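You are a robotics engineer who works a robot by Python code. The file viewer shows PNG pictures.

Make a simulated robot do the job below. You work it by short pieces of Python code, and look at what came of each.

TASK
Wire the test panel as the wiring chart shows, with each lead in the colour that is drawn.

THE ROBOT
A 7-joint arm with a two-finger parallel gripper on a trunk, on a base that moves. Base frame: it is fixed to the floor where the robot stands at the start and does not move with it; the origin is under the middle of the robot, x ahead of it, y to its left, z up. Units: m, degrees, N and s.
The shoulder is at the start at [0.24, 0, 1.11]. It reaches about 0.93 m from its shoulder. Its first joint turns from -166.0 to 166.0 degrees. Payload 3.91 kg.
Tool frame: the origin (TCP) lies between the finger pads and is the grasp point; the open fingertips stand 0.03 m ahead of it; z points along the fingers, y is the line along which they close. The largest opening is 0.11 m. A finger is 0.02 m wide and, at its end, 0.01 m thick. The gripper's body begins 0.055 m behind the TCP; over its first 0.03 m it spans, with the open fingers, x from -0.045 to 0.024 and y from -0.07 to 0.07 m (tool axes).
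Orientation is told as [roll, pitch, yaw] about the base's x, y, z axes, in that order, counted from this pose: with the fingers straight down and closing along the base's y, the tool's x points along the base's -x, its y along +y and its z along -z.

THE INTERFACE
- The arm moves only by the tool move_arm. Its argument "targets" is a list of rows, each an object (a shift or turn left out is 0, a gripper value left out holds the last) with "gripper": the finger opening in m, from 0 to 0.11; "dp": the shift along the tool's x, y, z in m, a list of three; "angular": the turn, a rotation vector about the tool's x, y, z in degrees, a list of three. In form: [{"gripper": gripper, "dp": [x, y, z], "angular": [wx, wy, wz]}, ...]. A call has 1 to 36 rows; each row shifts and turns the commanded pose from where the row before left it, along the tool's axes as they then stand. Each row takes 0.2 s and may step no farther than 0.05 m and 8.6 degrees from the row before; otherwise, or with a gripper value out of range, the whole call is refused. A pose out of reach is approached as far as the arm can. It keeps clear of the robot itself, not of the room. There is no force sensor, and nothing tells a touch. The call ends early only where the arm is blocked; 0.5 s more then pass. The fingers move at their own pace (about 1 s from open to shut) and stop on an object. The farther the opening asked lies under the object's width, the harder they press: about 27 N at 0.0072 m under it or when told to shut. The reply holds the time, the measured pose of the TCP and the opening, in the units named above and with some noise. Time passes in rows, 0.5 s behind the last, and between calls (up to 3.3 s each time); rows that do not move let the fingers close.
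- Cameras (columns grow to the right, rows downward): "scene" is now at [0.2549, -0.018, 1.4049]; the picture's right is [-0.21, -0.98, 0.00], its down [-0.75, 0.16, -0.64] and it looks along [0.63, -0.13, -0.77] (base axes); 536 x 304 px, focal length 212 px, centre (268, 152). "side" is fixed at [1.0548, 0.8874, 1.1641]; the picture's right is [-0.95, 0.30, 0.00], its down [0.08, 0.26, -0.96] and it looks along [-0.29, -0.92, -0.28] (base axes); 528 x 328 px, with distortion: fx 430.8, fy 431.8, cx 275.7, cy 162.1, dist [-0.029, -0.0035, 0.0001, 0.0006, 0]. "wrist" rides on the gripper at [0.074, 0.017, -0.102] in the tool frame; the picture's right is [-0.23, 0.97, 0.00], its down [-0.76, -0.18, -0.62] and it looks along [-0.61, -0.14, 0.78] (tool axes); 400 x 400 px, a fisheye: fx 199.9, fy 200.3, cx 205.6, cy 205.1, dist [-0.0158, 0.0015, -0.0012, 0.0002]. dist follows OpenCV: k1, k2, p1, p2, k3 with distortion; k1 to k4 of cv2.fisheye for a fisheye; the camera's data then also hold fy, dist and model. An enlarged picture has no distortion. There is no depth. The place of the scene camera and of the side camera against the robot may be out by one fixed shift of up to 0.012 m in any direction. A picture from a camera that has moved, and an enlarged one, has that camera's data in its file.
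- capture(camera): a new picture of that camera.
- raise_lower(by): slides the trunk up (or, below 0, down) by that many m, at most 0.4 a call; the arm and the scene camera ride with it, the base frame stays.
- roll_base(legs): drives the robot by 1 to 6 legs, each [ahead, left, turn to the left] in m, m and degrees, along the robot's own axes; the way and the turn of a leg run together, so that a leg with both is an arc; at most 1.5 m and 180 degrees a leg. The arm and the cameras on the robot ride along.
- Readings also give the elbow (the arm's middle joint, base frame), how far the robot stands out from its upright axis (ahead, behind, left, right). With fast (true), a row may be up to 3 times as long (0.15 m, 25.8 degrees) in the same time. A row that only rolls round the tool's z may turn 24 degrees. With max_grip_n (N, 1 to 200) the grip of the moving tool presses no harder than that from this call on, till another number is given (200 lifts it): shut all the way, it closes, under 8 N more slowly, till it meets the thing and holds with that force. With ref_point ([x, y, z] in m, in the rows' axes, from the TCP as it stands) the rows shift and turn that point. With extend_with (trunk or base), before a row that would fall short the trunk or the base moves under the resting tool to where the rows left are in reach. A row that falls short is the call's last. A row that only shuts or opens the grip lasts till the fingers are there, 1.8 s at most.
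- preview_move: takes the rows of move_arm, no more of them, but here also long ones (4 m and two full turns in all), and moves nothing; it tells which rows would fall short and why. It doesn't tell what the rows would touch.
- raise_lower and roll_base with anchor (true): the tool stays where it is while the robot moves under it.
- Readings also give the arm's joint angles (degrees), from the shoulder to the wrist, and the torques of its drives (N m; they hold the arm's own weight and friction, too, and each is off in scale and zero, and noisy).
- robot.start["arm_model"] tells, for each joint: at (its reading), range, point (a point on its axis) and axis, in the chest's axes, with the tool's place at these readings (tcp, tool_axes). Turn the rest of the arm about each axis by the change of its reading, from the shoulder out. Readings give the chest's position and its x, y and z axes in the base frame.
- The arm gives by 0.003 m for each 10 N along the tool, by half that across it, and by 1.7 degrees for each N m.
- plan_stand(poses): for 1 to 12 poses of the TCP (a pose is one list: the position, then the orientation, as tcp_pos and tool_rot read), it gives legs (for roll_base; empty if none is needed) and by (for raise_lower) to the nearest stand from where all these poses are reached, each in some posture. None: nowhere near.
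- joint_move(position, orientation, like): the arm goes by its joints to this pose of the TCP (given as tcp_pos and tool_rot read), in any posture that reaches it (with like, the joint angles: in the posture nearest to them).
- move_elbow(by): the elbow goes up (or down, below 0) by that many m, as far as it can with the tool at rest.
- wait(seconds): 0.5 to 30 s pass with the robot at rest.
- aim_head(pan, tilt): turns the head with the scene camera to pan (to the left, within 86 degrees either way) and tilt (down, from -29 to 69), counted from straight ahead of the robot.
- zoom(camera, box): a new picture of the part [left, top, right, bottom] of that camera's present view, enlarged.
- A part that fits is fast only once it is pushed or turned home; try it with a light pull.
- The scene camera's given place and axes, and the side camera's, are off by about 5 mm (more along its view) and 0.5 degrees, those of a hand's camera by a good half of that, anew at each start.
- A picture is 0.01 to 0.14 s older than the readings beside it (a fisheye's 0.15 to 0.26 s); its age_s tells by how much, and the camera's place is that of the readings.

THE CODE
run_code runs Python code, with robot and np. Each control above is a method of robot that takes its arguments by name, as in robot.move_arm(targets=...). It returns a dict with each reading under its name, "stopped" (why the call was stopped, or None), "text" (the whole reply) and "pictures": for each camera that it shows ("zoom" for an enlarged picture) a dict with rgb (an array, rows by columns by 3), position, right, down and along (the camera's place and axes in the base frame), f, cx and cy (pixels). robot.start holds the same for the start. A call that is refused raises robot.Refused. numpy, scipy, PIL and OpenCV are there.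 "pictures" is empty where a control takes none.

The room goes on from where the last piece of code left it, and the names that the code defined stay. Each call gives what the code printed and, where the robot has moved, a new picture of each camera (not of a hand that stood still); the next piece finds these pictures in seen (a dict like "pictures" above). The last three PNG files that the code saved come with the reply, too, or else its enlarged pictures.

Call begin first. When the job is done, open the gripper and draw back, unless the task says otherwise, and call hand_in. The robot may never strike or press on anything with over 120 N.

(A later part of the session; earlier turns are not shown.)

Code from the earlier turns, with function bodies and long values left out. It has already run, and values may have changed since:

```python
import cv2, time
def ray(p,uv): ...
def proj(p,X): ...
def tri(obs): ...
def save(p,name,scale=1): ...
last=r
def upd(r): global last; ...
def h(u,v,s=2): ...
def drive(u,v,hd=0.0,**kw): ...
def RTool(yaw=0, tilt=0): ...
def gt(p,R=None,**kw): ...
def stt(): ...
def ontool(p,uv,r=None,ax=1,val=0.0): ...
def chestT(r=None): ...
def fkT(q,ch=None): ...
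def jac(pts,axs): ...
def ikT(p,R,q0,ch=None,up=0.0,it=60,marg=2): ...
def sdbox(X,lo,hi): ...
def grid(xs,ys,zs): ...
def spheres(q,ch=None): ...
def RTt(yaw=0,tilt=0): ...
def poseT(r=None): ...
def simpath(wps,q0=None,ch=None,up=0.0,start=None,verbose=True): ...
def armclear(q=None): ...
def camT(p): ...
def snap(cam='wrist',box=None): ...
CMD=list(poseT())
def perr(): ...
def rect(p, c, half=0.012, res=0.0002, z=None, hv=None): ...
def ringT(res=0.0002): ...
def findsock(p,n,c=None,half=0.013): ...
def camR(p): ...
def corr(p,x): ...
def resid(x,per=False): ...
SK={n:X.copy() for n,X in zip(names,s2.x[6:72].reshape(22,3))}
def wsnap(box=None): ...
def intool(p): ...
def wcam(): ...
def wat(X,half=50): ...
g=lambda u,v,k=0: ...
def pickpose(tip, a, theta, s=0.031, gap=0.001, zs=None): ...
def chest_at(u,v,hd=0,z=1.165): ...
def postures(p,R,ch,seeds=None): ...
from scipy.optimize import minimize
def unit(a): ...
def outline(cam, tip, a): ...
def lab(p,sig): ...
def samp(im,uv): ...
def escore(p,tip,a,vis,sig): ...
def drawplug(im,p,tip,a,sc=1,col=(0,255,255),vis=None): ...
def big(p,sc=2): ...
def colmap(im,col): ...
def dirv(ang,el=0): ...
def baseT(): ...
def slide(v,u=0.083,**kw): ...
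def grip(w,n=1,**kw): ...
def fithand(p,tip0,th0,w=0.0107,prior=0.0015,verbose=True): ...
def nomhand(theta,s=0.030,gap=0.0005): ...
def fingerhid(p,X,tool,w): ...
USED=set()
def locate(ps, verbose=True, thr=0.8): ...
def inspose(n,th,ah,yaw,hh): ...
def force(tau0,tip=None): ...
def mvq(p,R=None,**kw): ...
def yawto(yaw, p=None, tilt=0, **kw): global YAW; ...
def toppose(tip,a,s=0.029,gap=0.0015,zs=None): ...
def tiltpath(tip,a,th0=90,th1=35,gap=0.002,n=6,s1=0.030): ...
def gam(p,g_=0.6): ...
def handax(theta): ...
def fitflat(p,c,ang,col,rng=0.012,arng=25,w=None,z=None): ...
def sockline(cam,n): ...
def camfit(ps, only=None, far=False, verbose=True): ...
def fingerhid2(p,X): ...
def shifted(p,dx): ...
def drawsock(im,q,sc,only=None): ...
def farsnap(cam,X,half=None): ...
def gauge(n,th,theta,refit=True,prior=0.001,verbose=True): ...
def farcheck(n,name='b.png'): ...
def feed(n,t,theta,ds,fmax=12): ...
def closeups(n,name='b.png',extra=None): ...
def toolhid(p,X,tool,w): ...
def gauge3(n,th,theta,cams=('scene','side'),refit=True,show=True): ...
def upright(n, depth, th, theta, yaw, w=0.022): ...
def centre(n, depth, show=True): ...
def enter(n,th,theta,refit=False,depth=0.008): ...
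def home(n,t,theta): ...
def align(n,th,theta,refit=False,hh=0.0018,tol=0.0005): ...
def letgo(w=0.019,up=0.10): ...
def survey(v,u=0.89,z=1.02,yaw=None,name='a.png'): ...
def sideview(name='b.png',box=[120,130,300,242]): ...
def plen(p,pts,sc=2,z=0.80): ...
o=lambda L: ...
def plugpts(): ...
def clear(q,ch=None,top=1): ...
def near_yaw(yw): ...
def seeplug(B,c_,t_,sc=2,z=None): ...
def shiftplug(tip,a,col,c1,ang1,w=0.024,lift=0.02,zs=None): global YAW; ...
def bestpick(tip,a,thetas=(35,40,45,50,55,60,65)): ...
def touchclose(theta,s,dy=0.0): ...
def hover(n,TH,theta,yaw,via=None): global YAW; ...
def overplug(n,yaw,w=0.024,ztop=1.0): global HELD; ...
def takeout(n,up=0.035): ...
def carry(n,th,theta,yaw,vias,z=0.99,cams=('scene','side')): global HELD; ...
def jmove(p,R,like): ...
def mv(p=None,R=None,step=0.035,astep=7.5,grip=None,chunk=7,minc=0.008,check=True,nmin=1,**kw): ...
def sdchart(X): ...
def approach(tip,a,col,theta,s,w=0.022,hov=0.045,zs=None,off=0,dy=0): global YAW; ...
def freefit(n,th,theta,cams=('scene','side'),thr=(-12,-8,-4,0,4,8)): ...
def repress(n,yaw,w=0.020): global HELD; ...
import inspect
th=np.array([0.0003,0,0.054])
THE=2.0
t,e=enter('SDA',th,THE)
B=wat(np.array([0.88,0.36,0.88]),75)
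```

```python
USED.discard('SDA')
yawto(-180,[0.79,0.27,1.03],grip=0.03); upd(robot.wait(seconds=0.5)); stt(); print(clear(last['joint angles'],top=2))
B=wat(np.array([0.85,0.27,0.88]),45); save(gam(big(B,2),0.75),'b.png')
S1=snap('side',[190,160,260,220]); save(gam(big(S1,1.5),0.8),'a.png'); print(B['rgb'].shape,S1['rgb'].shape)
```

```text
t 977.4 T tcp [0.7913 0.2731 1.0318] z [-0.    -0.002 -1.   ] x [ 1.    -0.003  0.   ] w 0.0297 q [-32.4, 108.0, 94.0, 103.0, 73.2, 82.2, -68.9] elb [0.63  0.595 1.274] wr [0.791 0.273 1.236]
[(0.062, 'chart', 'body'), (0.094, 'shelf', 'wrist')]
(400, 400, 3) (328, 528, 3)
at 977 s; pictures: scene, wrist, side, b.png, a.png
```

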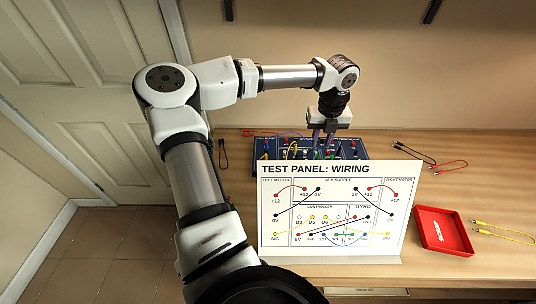

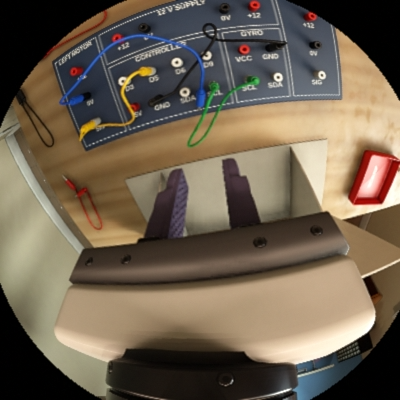

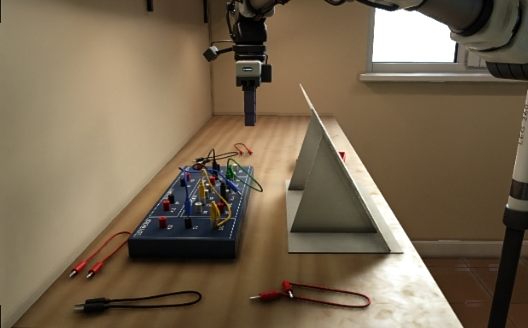

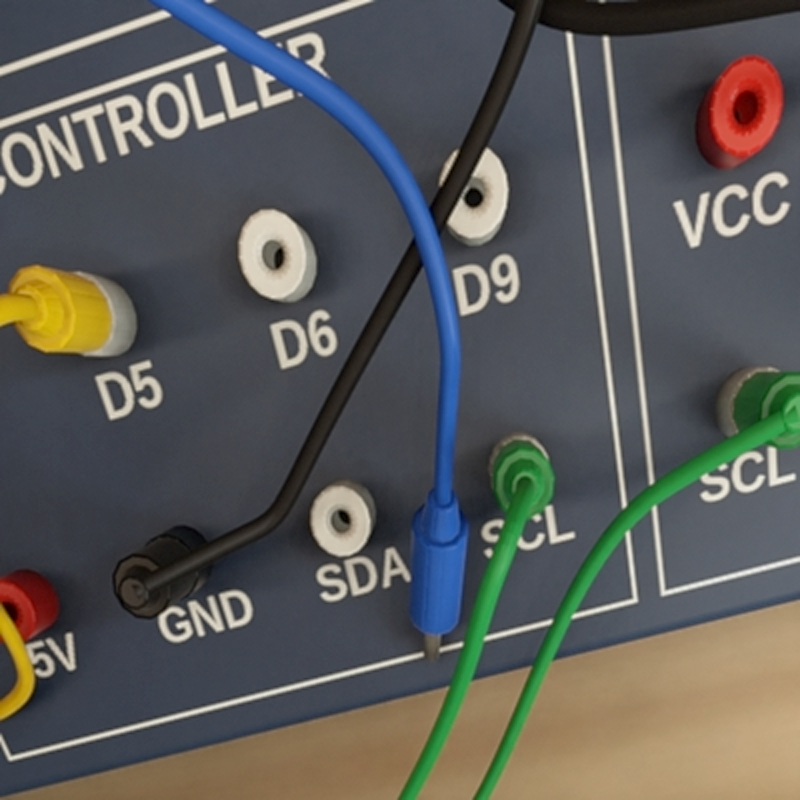

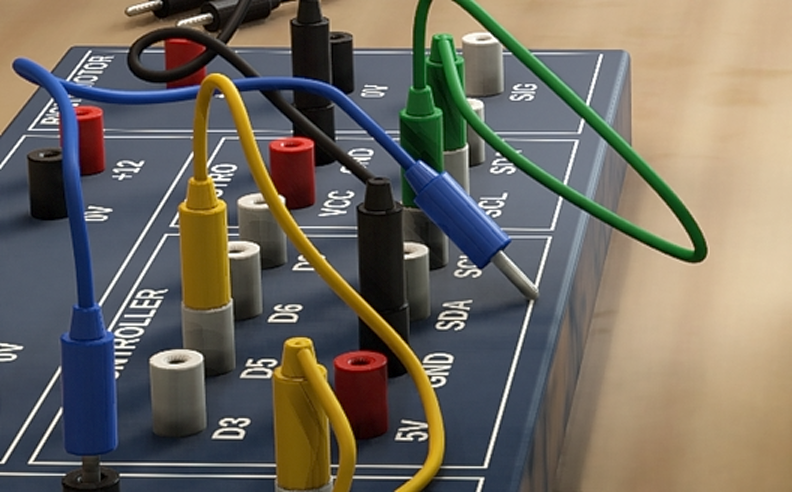

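```python
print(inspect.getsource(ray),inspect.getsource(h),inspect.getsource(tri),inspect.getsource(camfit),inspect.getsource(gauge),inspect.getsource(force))
def fixcam(p,near,far):
    d_,sc_=camfit([p],only=near,far=far,verbose=False); print('camfix',(np.array(d_)*1e3).round(1),round(sc_,2)); return shifted(p,d_)
Bc=fixcam(B,['D6','D9','SDA','VCC'],False); Sc=fixcam(S1,['D3','5V','VCC','D9','D6','RSIG'],True)
def curve(P1,pts1,s1,P2,poly2,s2):
    poly=np.array(poly2,float); poly=np.vstack([np.linspace(a,b,40) for a,b in zip(poly[:-1],poly[1:])]); out=[]
    for uv in pts1:
        d=unit(np.array(ray(P1,h(*uv,s1))).reshape(-1)[-3:]); ts=np.linspace(0.08,0.45,1500); X=P1['position']+ts[:,None]*d
        q=(proj(P2,X)+0.5)*s2-0.5; D=np.linalg.norm(q[:,None]-poly[None],axis=2).min(1); i=D.argmin(); out.append(X[i]); print(uv,X[i].round(4),'px %.1f'%D[i])
    return np.array(out)
C1=curve(Bc,[(432,658),(440,492),(448,420),(450,350),(440,270),(410,190)],2,Sc,[(536,297),(415,165),(370,122),(340,98),(310,85),(270,83),(200,92),(150,97)],1.5)
C2=curve(Bc,[(275,520),(330,410),(380,315),(420,250),(470,150)],2,Sc,[(378,180),(320,135),(270,95),(220,50),(180,33)],1.5)
```

```text
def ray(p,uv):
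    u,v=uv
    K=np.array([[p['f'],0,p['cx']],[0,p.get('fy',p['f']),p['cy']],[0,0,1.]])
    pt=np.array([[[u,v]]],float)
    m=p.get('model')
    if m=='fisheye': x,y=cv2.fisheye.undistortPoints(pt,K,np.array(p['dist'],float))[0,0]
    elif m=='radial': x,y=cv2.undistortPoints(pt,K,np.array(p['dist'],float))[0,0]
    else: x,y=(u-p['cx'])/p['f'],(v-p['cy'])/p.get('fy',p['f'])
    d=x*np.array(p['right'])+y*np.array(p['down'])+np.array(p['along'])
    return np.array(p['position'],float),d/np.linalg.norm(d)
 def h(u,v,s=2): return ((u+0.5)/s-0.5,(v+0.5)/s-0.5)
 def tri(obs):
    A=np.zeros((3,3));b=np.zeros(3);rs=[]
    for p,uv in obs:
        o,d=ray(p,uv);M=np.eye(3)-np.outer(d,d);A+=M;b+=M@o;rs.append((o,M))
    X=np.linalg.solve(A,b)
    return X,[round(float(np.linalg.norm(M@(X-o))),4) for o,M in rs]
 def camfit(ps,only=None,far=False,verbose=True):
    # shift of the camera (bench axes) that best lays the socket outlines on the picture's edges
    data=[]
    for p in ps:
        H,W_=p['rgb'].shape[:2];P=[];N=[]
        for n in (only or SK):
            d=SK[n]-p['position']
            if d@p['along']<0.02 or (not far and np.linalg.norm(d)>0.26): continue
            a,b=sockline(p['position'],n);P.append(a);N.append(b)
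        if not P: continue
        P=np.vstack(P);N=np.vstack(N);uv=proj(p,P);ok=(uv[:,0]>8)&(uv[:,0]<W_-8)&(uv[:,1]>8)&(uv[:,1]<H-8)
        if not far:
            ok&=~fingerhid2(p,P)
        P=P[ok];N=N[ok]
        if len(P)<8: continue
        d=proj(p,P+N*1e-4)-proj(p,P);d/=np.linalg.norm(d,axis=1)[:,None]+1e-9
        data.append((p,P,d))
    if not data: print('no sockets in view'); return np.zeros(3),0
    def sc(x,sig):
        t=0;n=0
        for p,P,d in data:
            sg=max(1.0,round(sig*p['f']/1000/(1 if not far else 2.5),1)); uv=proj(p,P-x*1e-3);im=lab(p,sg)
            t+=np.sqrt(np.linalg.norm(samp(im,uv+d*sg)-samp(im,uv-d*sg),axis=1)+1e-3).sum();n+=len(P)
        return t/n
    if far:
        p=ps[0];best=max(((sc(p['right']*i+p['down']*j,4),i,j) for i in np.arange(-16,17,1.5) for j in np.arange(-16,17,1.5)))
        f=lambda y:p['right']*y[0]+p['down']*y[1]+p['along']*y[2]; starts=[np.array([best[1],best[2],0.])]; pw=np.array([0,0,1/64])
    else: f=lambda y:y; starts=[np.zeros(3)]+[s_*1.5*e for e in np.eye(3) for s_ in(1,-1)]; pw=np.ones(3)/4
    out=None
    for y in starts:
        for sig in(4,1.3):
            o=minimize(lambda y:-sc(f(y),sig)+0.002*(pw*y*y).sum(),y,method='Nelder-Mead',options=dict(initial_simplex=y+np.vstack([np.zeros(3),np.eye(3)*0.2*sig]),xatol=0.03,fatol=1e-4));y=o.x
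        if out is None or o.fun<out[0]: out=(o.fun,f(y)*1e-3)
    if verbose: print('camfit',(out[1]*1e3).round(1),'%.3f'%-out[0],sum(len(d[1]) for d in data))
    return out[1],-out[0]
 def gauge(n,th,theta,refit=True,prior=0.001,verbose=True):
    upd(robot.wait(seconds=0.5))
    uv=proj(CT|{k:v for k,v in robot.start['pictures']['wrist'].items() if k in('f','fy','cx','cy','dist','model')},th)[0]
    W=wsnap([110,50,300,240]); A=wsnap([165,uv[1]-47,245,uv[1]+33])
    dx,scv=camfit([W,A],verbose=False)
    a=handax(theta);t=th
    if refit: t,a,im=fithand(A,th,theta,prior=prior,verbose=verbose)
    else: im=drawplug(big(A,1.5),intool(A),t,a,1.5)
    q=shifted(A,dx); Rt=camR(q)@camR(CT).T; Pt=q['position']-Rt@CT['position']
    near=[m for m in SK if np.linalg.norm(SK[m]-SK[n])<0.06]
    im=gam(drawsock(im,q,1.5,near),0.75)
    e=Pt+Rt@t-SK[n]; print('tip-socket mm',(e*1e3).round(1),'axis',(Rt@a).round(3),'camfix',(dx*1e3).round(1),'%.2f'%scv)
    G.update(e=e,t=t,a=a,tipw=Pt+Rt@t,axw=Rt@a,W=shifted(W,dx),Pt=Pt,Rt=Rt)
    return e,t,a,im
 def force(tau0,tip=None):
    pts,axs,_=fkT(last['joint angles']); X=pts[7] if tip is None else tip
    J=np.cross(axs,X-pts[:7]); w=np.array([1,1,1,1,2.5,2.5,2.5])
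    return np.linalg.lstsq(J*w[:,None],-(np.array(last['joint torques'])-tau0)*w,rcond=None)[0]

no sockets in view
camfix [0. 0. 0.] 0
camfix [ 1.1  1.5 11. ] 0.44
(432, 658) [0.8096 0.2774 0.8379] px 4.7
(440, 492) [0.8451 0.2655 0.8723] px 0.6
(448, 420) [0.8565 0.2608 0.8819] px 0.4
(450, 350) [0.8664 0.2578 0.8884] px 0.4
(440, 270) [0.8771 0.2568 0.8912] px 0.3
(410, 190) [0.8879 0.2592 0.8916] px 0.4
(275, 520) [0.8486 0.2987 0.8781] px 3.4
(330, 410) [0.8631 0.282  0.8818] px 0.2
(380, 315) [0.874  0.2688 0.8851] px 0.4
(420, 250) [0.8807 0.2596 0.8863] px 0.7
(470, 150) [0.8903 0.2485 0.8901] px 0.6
at 977 s; pictures: none, as the robot has not moved
```

```python
def rdir(P,uv): return ray(P,uv)[1]
mv([0.86,0.29,1.02],grip=0.016); upd(robot.wait(seconds=0.5))
B=wat(np.array([0.90,0.30,0.89]),60); save(gam(big(B,2),0.75),'b.png')
S1=snap('side',[165,155,255,215]); save(gam(big(S1,1.5),0.8),'a.png')
```

```text
at 979 s; pictures: scene, wrist, side, b.png, a.png
```

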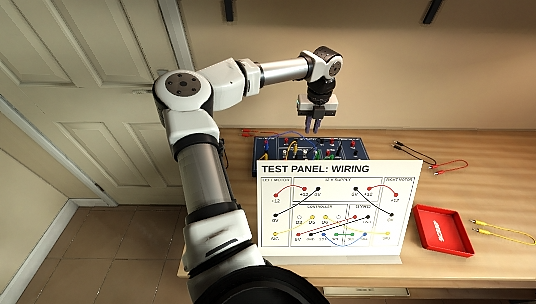

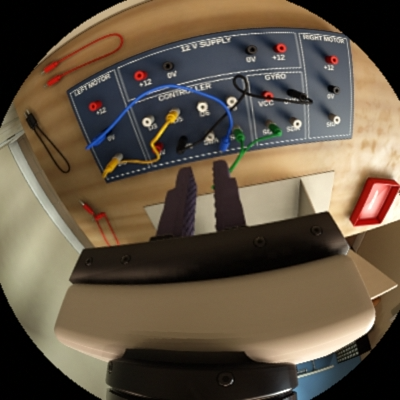

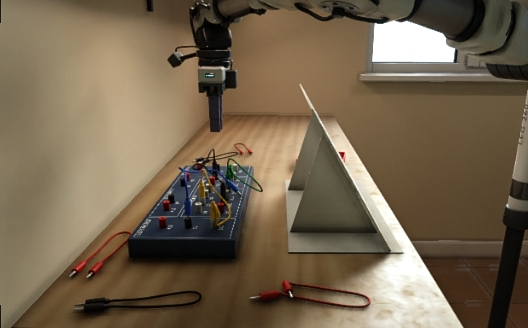

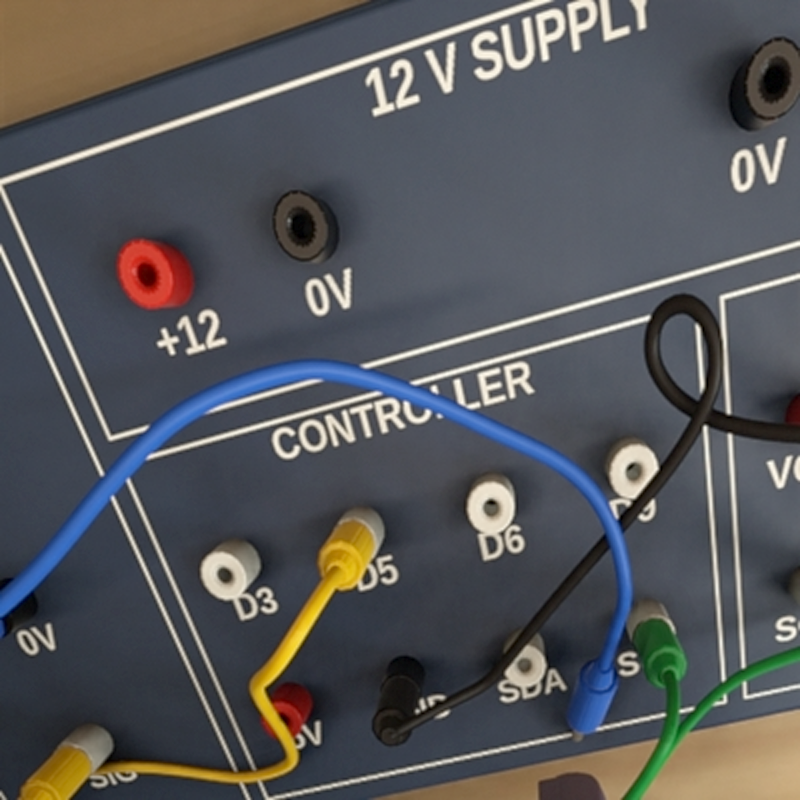

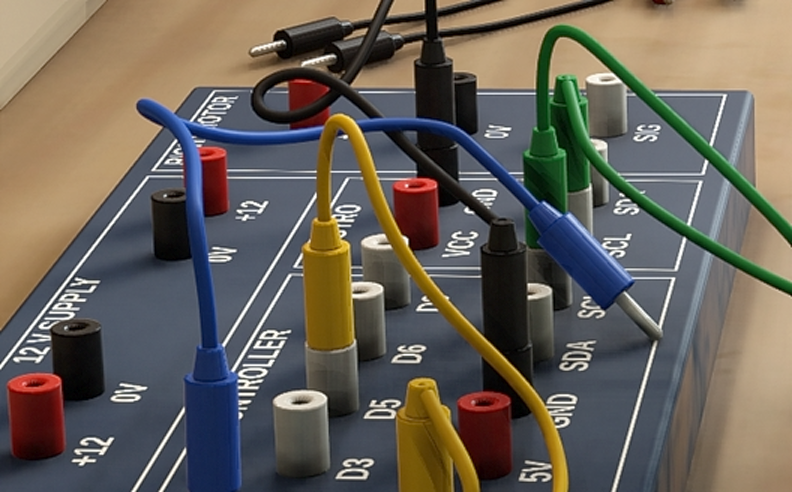

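```python
def curve(P1,pts1,s1,P2,poly2,s2):
    poly=np.array(poly2,float); poly=np.vstack([np.linspace(a,b,40) for a,b in zip(poly[:-1],poly[1:])]); out=[]
    for uv in pts1:
        d=ray(P1,h(*uv,s1))[1]; ts=np.linspace(0.08,0.45,1500); X=P1['position']+ts[:,None]*d
        q=(proj(P2,X)+0.5)*s2-0.5; D=np.linalg.norm(q[:,None]-poly[None],axis=2).min(1); i=D.argmin(); out.append(X[i]); print(uv,X[i].round(4),'px %.1f'%D[i])
    return np.array(out)
Bc=fixcam(B,['D6','D9','D3','S0L','S12L','S0R'],True); Sc=fixcam(S1,['D3','5V','VCC','D9','D6','RSIG','S0L','S12L'],True)
C1=curve(Bc,[(578,738),(606,662),(624,590),(606,515),(560,463),(500,430),(420,395),(350,372)],2,Sc,[(658,338),(537,207),(490,160),(450,128),(410,124),(370,125),(310,134),(260,138),(210,133),(170,118),(143,105)],1.5)
```

```text
camfix [-0.   0.1 -1.8] 0.48
camfix [ 1.1  1.6 11. ] 0.44
(578, 738) [0.8106 0.2764 0.8375] px 3.2
(606, 662) [0.8465 0.2639 0.8723] px 0.3
(624, 590) [0.8699 0.2571 0.8906] px 0.1
(606, 515) [0.8882 0.2589 0.892 ] px 0.5
(560, 463) [0.9016 0.2676 0.8924] px 0.7
(500, 430) [0.9114 0.2796 0.8949] px 0.5
(420, 395) [0.9222 0.2947 0.9003] px 0.6
(350, 372) [0.9298 0.307  0.9073] px 0.5
at 979 s; pictures: none, as the robot has not moved
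```

```python
gp=np.array([0.905,0.2715,0.893])
r=simpath([(np.array([0.88,0.28,1.03]),RTt(-250)),(np.array([gp[0],gp[1],1.0]),RTt(-313)),(gp+[0,0,0.024],RTt(-313))])
yawto(-313,[gp[0],gp[1],1.0],grip=0.016); mv(gp+[0,0,0.05],step=0.02); upd(robot.wait(seconds=0.5)); print(perr())
mv(gp+[0,0,0.024]-perr()[0]*1e-3*[1,1,0],step=0.012); upd(robot.wait(seconds=0.5)); stt()
save(gam(big(wsnap([150,100,260,210]),1.5),0.75),'b.png'); save(gam(big(snap('side',[165,155,255,215]),1.5),0.8),'a.png')
```

```text
sim [0.88 0.28 1.03] (0.087, 'shelf', 'wrist') err 0.0001 lim 26 [-26. 101.  93.  83.  78.  89.  13.] elb [0.66 0.56 1.24]
  sim [0.905 0.272 1.   ] (0.086, 'chart', 'elbow') err 0.0001 lim 26 [-22.  97.  92.  77.  83.  89.  79.] elb [0.67 0.54 1.21]
  sim [0.905 0.272 0.917] (0.043, 'chart', 'fore') err 0.0000 lim 28 [-22.  91.  97.  76.  88.  83.  78.] elb [0.67 0.54 1.16]
(array([-2.5,  1.8, -0. ]), array([-0.22,  0.2 , -0.1 ]))
t 988.6 T tcp [0.9068 0.2731 0.9166] z [-0.004 -0.004 -1.   ] x [-0.683 -0.73   0.005] w 0.0157 q [-14.6, 108.8, 124.3, 75.7, 60.3, 64.0, 84.7] elb [0.665 0.497 1.262] wr [0.908 0.274 1.122]
at 989 s; pictures: scene, wrist, side, b.png, a.png
```

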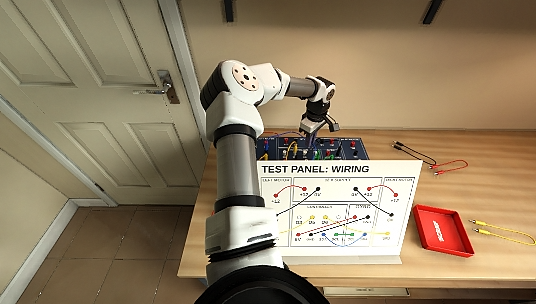

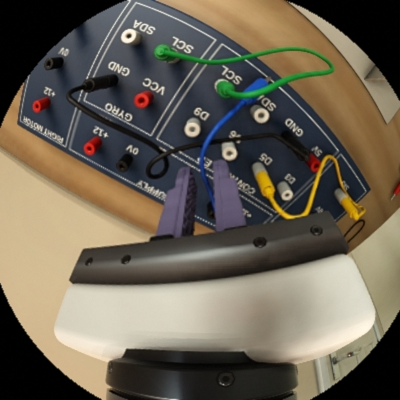

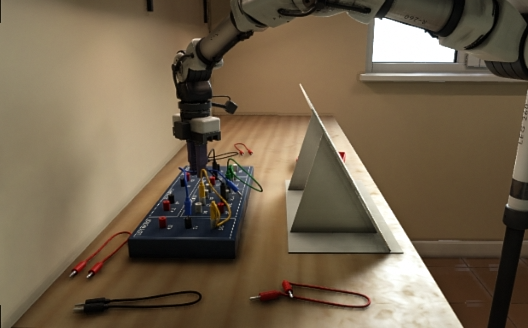

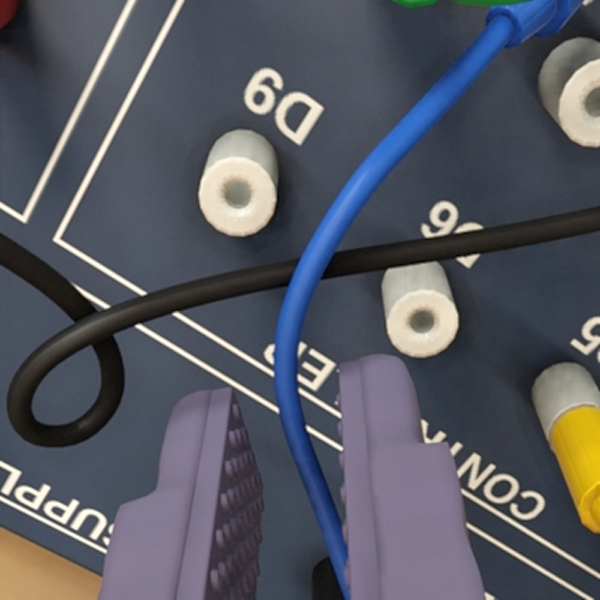

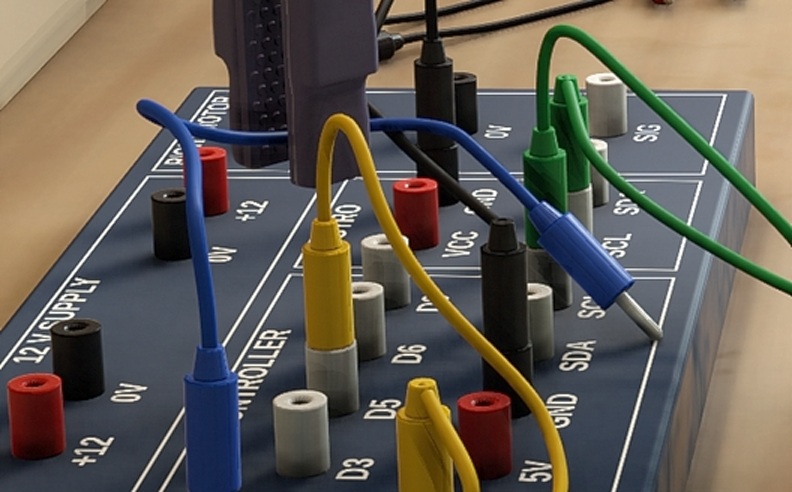

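```python
print(grip(0.0,max_grip_n=12),grip(0.0))
mv([0.90,0.272,0.945],step=0.012); mv([0.888,0.28,0.975],step=0.012); mv([0.878,0.295,1.005],step=0.012); upd(robot.wait(seconds=1.0)); stt()
save(gam(big(wsnap([130,80,280,230]),1.5),0.75),'b.png'); save(gam(big(snap('side',[160,130,270,215]),1.5),0.8),'a.png')
```

```text
0.0028 0.0028
t 994.3 T tcp [0.876  0.2946 1.0054] z [-0.002 -0.003 -1.   ] x [-0.683 -0.73   0.003] w 0.0028 q [-26.0, 111.1, 107.3, 85.5, 66.8, 75.5, 79.7] elb [0.642 0.562 1.291] wr [0.877 0.297 1.212]
at 995 s; pictures: scene, wrist, side, b.png, a.png
```

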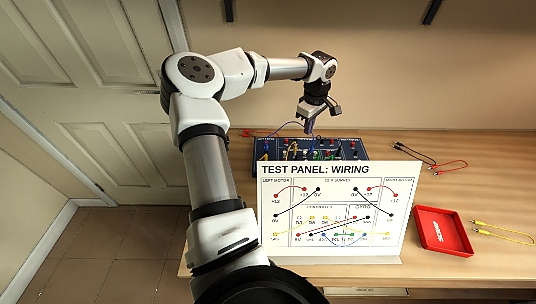

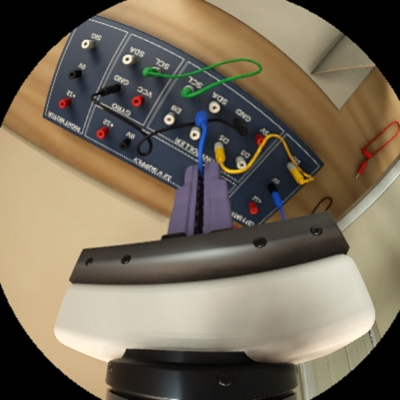

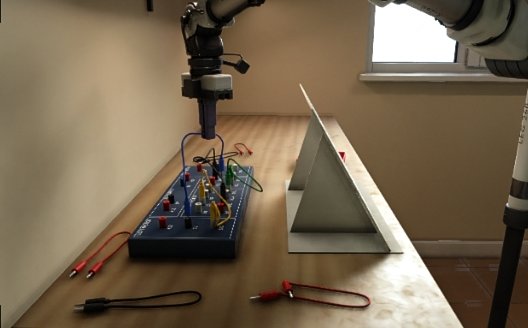

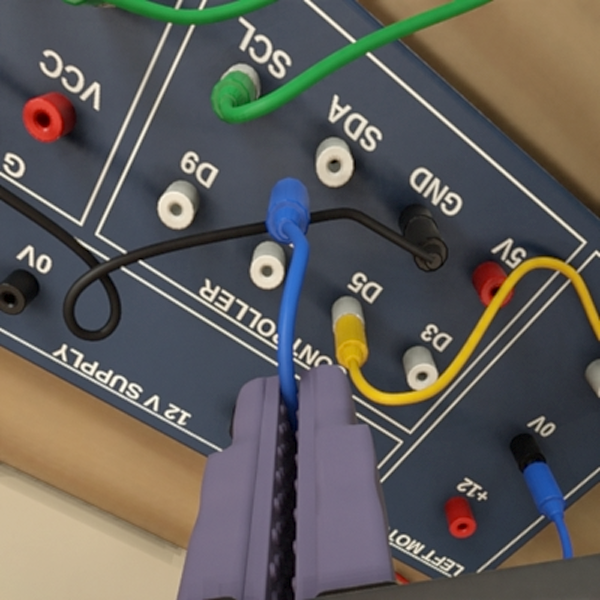

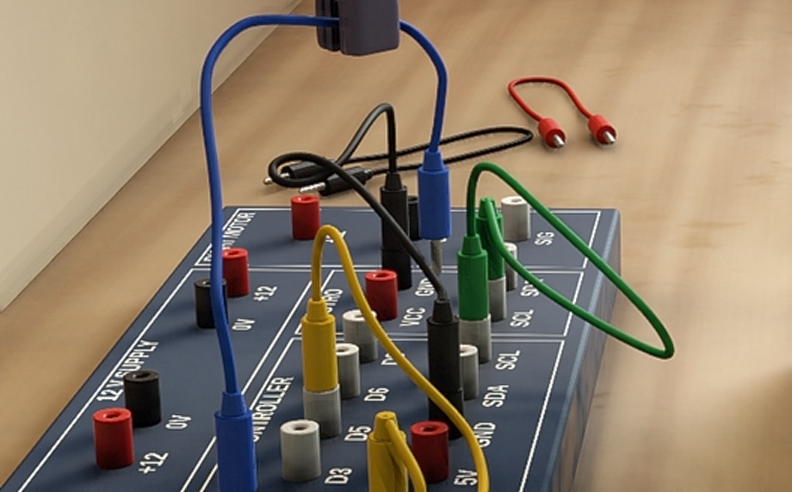

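```python
def hangfit(tip0,a0=np.array([0,0,-1.]),n='SDA',cams=('wrist','side','scene'),name='b.png',rng=1.5):
    upd(robot.wait(seconds=0.8)); views=[]
    near=[m for m in SK if np.linalg.norm(SK[m]-SK[n])<0.115 and m not in USED]
    for cam in cams:
        if cam=='wrist': P_=wat(tip0*0.5+SK[n]*0.5+[0,0,0.01],40)
        else: P_=farsnap(cam,tip0*0.5+SK[n]*0.5+[0,0,0.015])
        nr=[m for m in near if cam!='scene' or SK[m][0]>0.87]
        d_,sc_=camfit([P_],only=nr,far=True,verbose=False); views.append(shifted(P_,d_)); print(cam,(d_*1e3).round(1),'%.2f'%sc_,end='; ')
    f=lambda x:(tip0+x[:3]*1e-3,unit(a0+np.array([x[3],x[4],0])*0.035))
    def vis(q):
        P,_,K=outline(q['position'],tip0,a0); return P[:,2]>SK[n][2]+0.0005
    V=[vis(q) for q in views]; best=None
    for s_ in [np.zeros(3)]+[k*rng*e for e in np.eye(3) for k in (1,-1)]:
        x=np.r_[s_,0,0]
        for sig in (4,1.5):
            o=minimize(lambda x:-sum(escore(q,*f(x),v,sig) for q,v in zip(views,V)),x,method='Nelder-Mead',options=dict(initial_simplex=x+np.vstack([np.zeros(5),np.eye(5)*0.2*sig]),xatol=0.05,fatol=3e-4)); x=o.x
        if best is None or o.fun<best[0]: best=(o.fun,x)
    t,a=f(best[1]); print('\ntip-socket',((t-SK[n])*1e3).round(1),'axis',a.round(3),'score %.2f'%(-best[0]/len(views)))
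    ims=[]
    for q,v in zip(views,V):
        sc={'scene':4,'side':3.5,'wrist':1.6}[q['cam']]; im_=drawplug(drawsock(gam(big(q,sc),0.7),q,sc,[n]),q,t,a,sc,vis=v)
        u,v_=(proj(q,t*0.5+SK[n]*0.5+[0,0,0.015])[0]*sc); ims.append(cv2.getRectSubPix(im_,(380,600),(float(u),float(v_))))
    save(np.hstack(ims),name); return t,a
Bc=fixcam(wsnap([130,80,280,230]),['D6','D9','D3','SDA','VCC','S0R'],True); Sc=fixcam(snap('side',[160,130,270,215]),['D3','5V','VCC','D9','D6','RSIG','S0L','S12L'],True)
X,r=tri([(Bc,h(290,232,1.5)),(Sc,h(433,152,1.5))]); print(X,r)
ht,ha=hangfit(X-[0,0,0.05])
```

```text
camfix [-2.9 -0.1 -1.5] 0.57
camfix [ 1.4 -0.3 10.2] 0.44
[0.8541 0.2775 0.929 ] [0.0003, 0.0003]
wrist [-2.9 -0.1 -1.6] 0.59; side [ 2.  -2.9  9.8] 0.39; scene [-7.6 -8.   9.8] 0.56; 
tip-socket [  9.6 -12.7  25.4] axis [-0.003 -0.026 -1.   ] score 0.37
at 1001 s; pictures: scene, wrist, side, b.png
```

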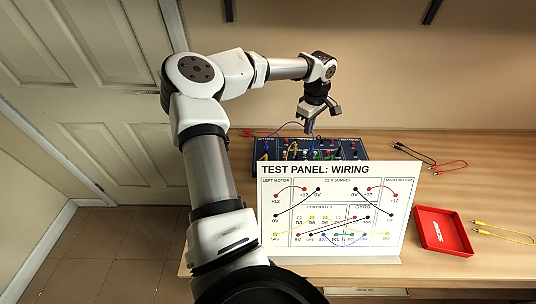

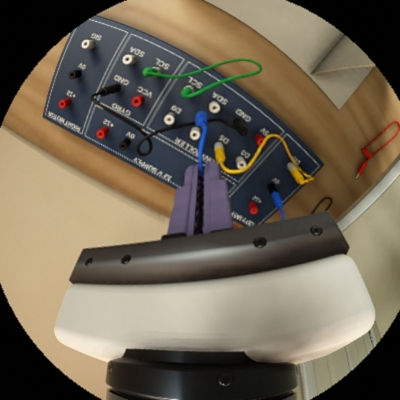

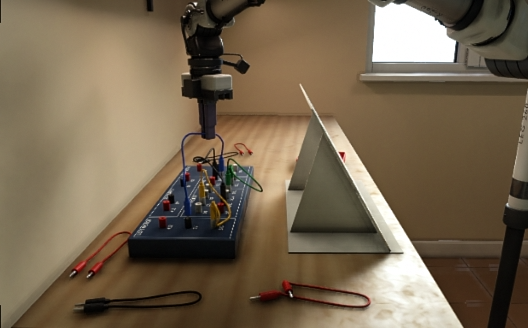

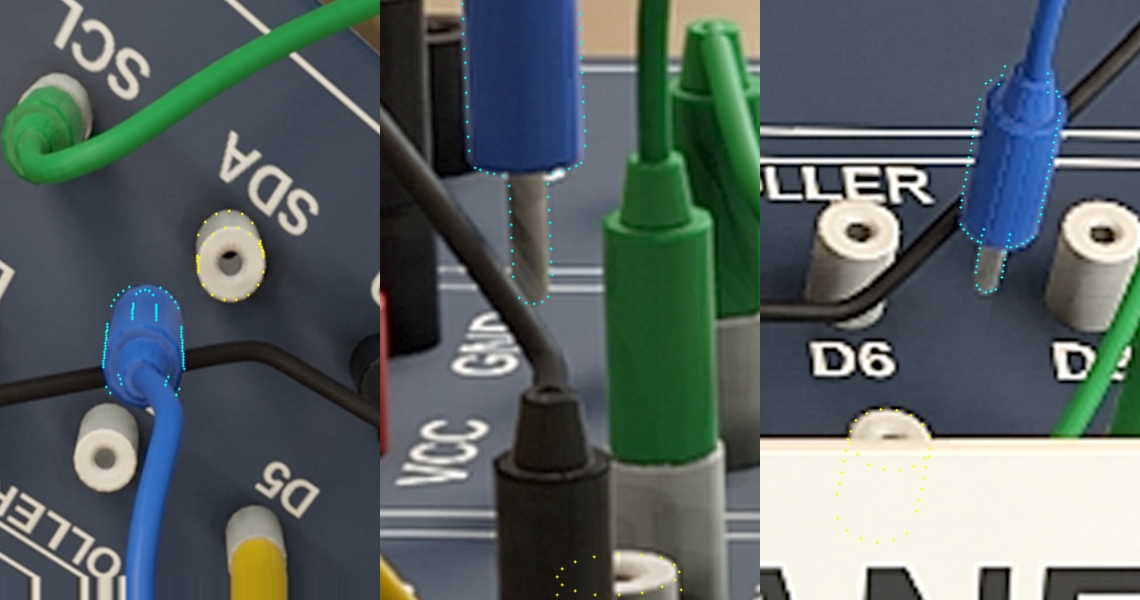

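```python
def hangto(n,hh,tol=0.0006,it=4):
    global ht,ha
    for k in range(it):
        d=SK[n]+[0,0,hh]-ht
        if np.hypot(*d[:2])<tol and abs(d[2])<0.002: break
        p0=poseT()[0]
        if d[2]<-0.004: mvq(CMD[0]+d*[1,1,0],step=0.004); mvq(CMD[0]+d*[0,0,1],step=0.004)
        else: mvq(CMD[0]+d,step=0.003)
        upd(robot.wait(seconds=0.5))
        ht,ha=hangfit(ht+poseT()[0]-p0,ha,n)
hangto('SDA',0.004)
```

```text
wrist [ 0.  -0.1 -0.4] 0.54; side [ 1.2  0.5 10.7] 0.43; scene [-7.1 -8.2  9.2] 0.53; 
tip-socket [-1.5  3.   4.6] axis [-0.028  0.002 -1.   ] score 0.40
wrist [ 0.2 -1.  -0.9] 0.53; side [ 1.3  0.3 10.7] 0.43; scene [-7.  -8.3  9. ] 0.53; 
tip-socket [-1.4  3.   4.5] axis [-0.025  0.002 -1.   ] score 0.40
wrist [-1.1 -1.3 -1.4] 0.53; side [ 0.8  4.  12.2] 0.43; scene [-7.3 -8.2  9.5] 0.52; 
tip-socket [-1.3  2.8  4.8] axis [-0.018 -0.004 -1.   ] score 0.40
wrist [-0.  -1.7 -0.9] 0.54; side [ 0.7  4.4 12.2] 0.43; scene [-7.4 -8.1  9.6] 0.53; 
tip-socket [-1.3  2.9  4.9] axis [-0.018 -0.005 -1.   ] score 0.40
at 1015 s; pictures: scene, wrist, side, b.png
```

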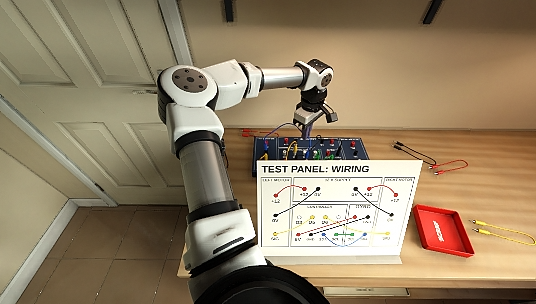

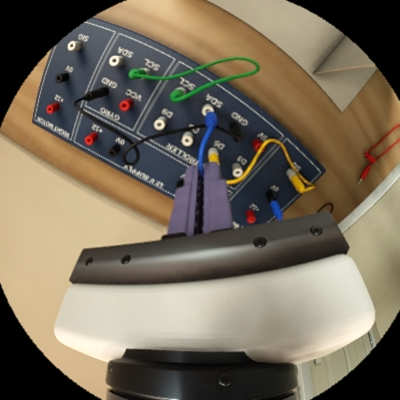

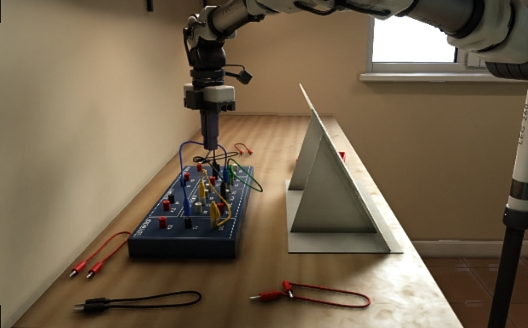

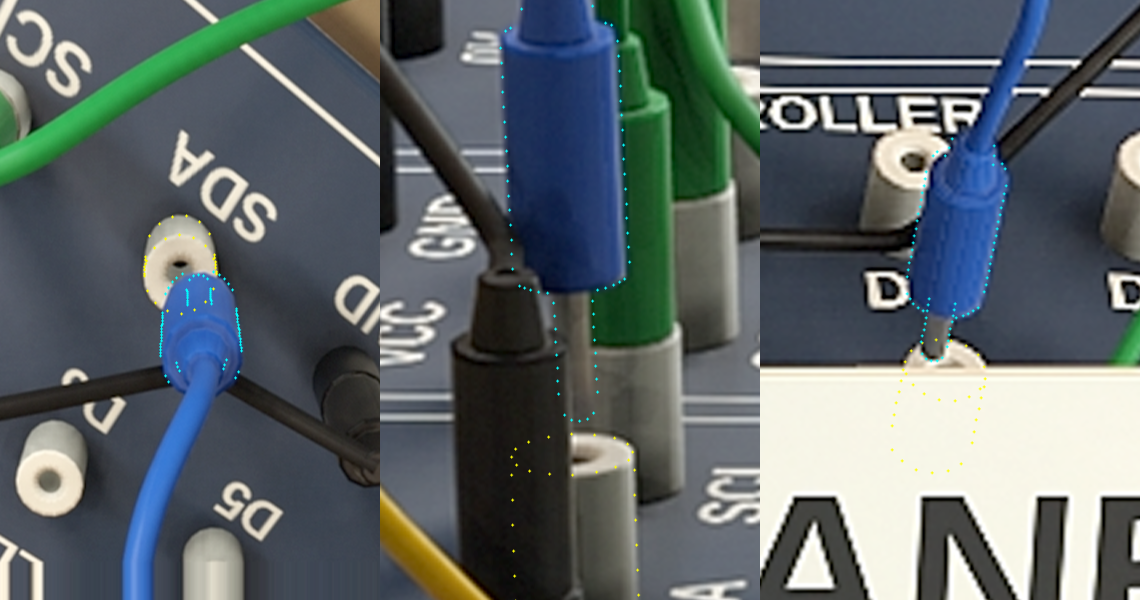

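```python
stt(); print(CMD[0],perr()); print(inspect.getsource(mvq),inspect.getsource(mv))
save(gam(big(snap('side',[190,135,250,205]),1.5),0.8),'a.png'); save(gam(big(wsnap([160,90,260,190]),1.5),0.75),'c.png')
```

```text
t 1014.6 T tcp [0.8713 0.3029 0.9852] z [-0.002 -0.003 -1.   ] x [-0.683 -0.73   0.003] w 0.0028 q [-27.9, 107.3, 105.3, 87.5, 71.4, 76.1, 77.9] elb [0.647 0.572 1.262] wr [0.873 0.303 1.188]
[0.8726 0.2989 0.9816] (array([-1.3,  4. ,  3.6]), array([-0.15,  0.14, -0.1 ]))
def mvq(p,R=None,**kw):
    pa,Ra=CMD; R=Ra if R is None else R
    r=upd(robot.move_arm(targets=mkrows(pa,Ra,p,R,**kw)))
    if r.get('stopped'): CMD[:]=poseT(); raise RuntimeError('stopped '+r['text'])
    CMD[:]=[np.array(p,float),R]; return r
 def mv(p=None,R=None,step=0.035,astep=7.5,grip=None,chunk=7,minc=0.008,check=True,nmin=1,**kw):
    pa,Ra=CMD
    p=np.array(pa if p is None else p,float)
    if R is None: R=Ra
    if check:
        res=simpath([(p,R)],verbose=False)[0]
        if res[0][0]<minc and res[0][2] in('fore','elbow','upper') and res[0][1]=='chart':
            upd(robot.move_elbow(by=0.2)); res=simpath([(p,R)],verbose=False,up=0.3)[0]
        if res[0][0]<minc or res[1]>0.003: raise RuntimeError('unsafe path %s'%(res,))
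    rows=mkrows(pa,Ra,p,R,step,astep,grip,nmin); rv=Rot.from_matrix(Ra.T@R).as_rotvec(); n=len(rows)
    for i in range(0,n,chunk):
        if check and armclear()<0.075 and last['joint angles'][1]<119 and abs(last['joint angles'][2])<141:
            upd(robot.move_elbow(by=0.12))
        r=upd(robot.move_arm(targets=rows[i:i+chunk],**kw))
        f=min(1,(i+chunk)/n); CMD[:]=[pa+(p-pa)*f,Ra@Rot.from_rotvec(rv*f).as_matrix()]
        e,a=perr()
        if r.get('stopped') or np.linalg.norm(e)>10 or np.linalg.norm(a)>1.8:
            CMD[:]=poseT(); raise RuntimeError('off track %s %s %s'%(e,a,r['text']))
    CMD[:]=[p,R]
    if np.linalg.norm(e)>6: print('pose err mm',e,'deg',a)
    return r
at 1015 s; pictures: a.png, c.png
```

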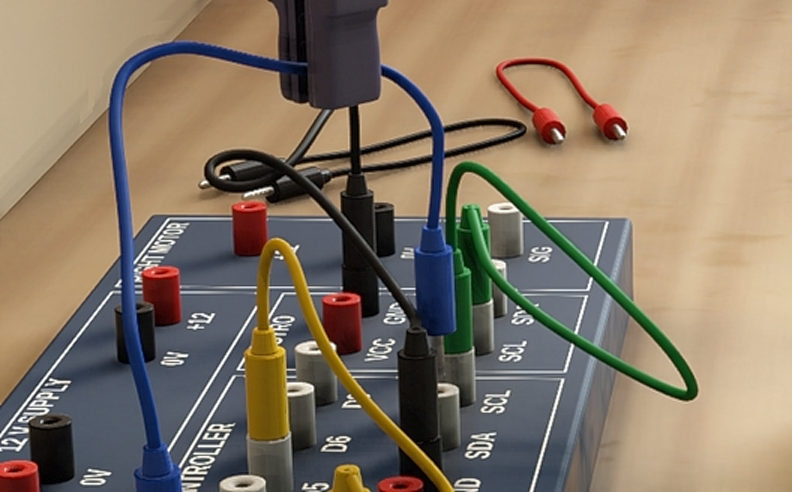

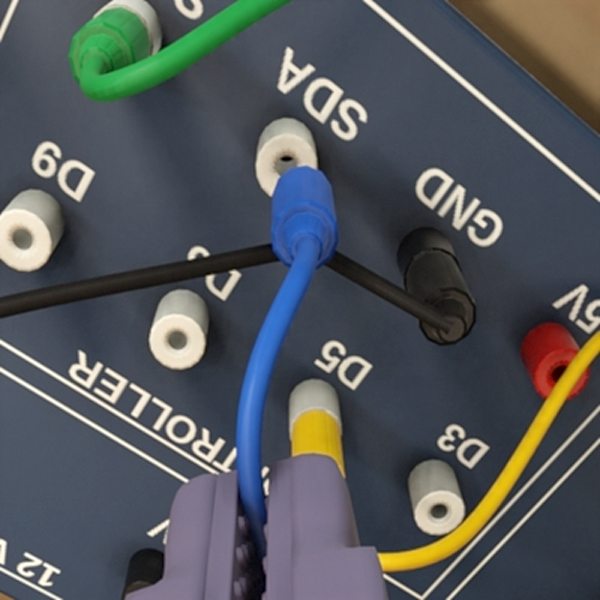

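```python
def hangstep(d):
    global ht,ha
    p0=poseT()[0]; p=CMD[0]+d; mvq(p+[0,0,0.008],step=0.005); mvq(p,step=0.004); upd(robot.wait(seconds=0.5)); print('hand moved',((poseT()[0]-p0)*1e3).round(1),'err',perr()[0])
    ht,ha=hangfit(ht+poseT()[0]-p0,ha,'SDA')
hangstep(np.zeros(3))
for k in range(4):
    d=SK['SDA']+[0,0,0.003]-ht
    if np.hypot(*d[:2])<0.0007: break
    hangstep(d*0.8)
```

```text
hand moved [ 1.6 -1.5 -0.8] err [0.3 2.5 2.8]
wrist [ 0.4  0.3 -1.5] 0.52; side [ 1.4  0.1 10.7] 0.43; scene [-7.6 -8.   9.8] 0.55; 
tip-socket [2.3 2.  3.7] axis [-0.052  0.147 -0.988] score 0.35
hand moved [-1.7 -0.5 -1.6] err [0.4 3.7 1.8]
wrist [-0.7 -0.4 -0.5] 0.49; side [ 0.8  3.6 12.1] 0.43; scene [-7.2 -8.1  9.3] 0.55; 
tip-socket [ 0.7 -0.2  2.6] axis [-0.032  0.151 -0.988] score 0.34
hand moved [-0.5 -0.9  0.7] err [0.4 2.6 2.2]
wrist [-1.6 -0.3 -1.5] 0.50; side [ 1.3 -0.  10.5] 0.43; scene [-7.5 -8.1  9.6] 0.56; 
tip-socket [ 1.3 -0.9  2.6] axis [-0.024  0.145 -0.989] score 0.34
hand moved [-2.   1.1 -2.4] err [-0.5  3.  -0.4]
wrist [-0.6 -0.8 -2.4] 0.49; side [ 1.2  1.1 11. ] 0.43; scene [-7.  -8.2  9.1] 0.56; 
tip-socket [-1.  -0.7  2.1] axis [-0.04   0.126 -0.991] score 0.35
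hand moved [-0.3  1.6  1.1] err [-1.5  4.1  0.1]
wrist [-0.4  0.4 -0.4] 0.50; side [ 1.3  0.2 10.6] 0.43; scene [-7.4 -8.1  9.6] 0.55; 
tip-socket [-0.1 -3.4  2.4] axis [-0.017  0.002 -1.   ] score 0.38
at 1030 s; pictures: scene, wrist, side, b.png
```

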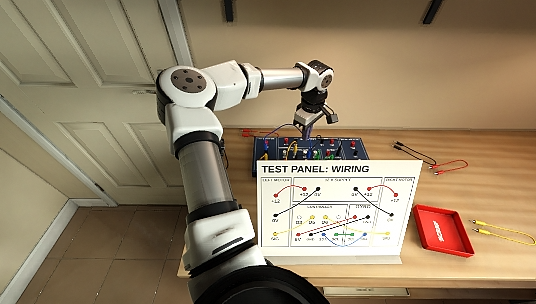

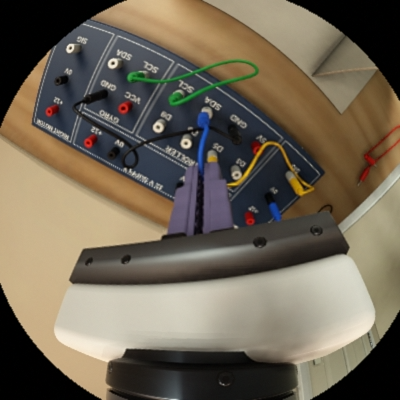

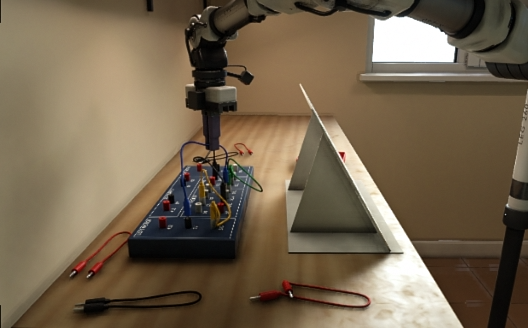

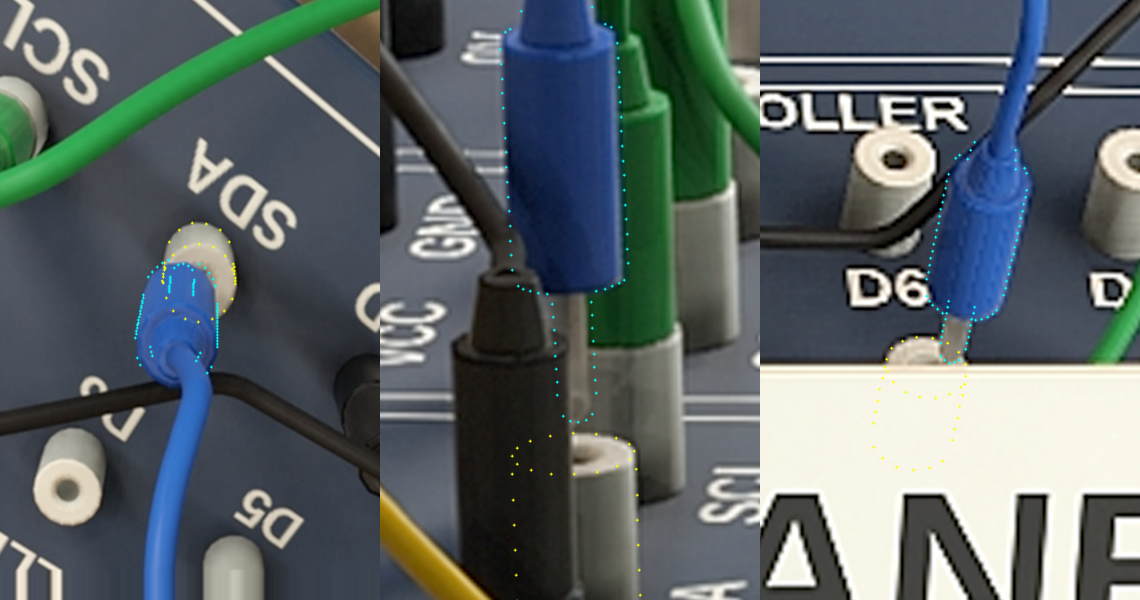

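```python
src=inspect.getsource(hangfit).replace("lambda x:-sum(escore(q,*f(x),v,sig) for q,v in zip(views,V))","lambda x:-sum(escore(q,*f(x),v,sig) for q,v in zip(views,V))+0.02*(x[3]**2+x[4]**2)")
exec(src)
def hangstep(d,n='SDA'):
    global ht,ha
    p0=poseT()[0]; p=CMD[0]+d; mvq(p+[0,0,0.008],step=0.005); mvq(p,step=0.004); upd(robot.wait(seconds=0.5)); print('hand moved',((poseT()[0]-p0)*1e3).round(1),'err',perr()[0])
    ht,ha=hangfit(ht+poseT()[0]-p0,np.array([-0.015,0,-1.]),n,rng=2.5)
for k in range(5):
    d=SK['SDA']+[0,0,0.003]-ht
    if np.hypot(*d[:2])<0.0007: break
    hangstep(d*0.8)
```

```text
hand moved [0.2 2.  1.9] err [-1.4  3.3  1.6]
wrist [ 0.1 -0.6 -0.9] 0.53; side [ 1.1  1.3 11. ] 0.43; scene [-7.2 -8.1  9.4] 0.56; 
tip-socket [ 0.5 -1.4  3.2] axis [-0.014 -0.001 -1.   ] score 0.38
hand moved [ 0.3 -0.4 -0.7] err [-0.7  1.7  1. ]
wrist [-0.7 -1.5 -1.4] 0.53; side [ 0.9  3.5 12. ] 0.43; scene [-7.2 -8.1  9.3] 0.56; 
tip-socket [ 1.1 -1.5  3.6] axis [-0.011 -0.003 -1.   ] score 0.39
hand moved [-0.4  2.1 -0.4] err [-0.1  2.6  1.2]
wrist [-1.1 -0.1 -0.5] 0.54; side [ 0.8  3.5 12. ] 0.43; scene [-7.2 -8.2  9.4] 0.55; 
tip-socket [-0.4  0.5  2. ] axis [-0.014 -0.006 -1.   ] score 0.38
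at 1039 s; pictures: scene, wrist, side, b.png
```

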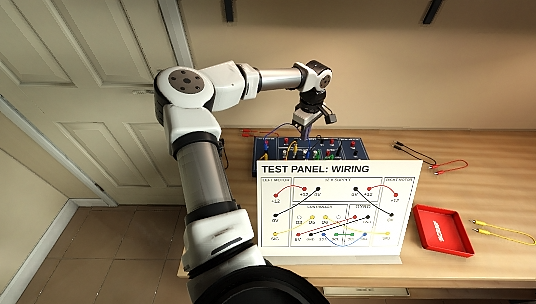

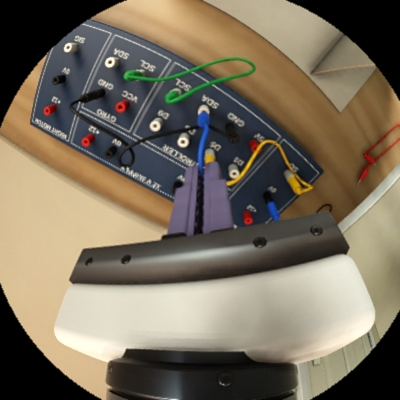

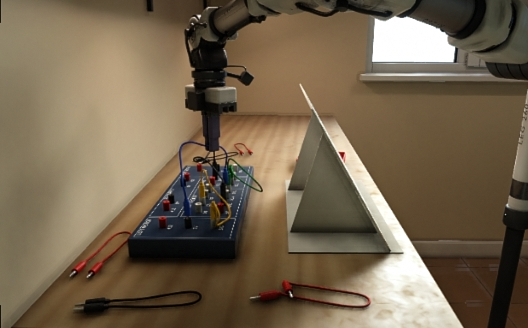

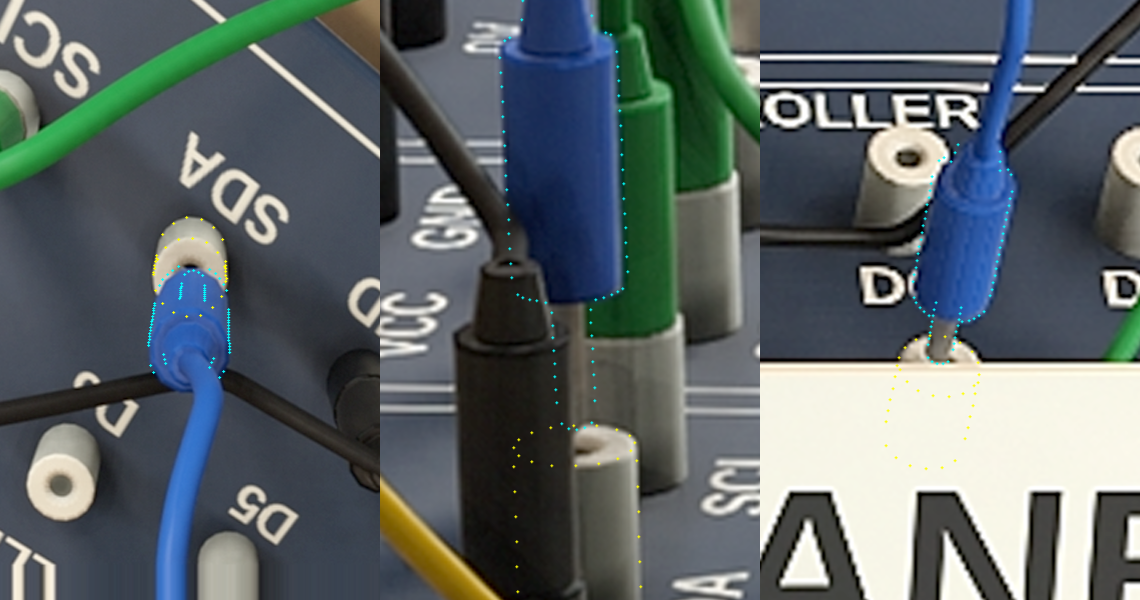

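```python
p0=poseT()[0]
mvq(CMD[0]-[0,0,0.012],step=0.003); upd(robot.wait(seconds=0.5)); print(((poseT()[0]-p0)*1e3).round(1))
ht,ha=hangfit(SK['SDA']-[0,0,0.008],np.array([0,0,-1.]),'SDA',rng=2.5)
save(gam(big(snap('side',[190,135,250,205]),1.5),0.8),'a.png')
```

```text
[ -0.1  -1.5 -12.5]
wrist [-0.9 -1.1  0.3] 0.49; side [ 1.3 -0.1 10.4] 0.42; scene [-6.8 -8.3  9. ] 0.55; 
tip-socket [-4.2  0.9 -3.6] axis [ 0.029  0.008 -1.   ] score 0.37
at 1042 s; pictures: scene, wrist, side, b.png, a.png
```

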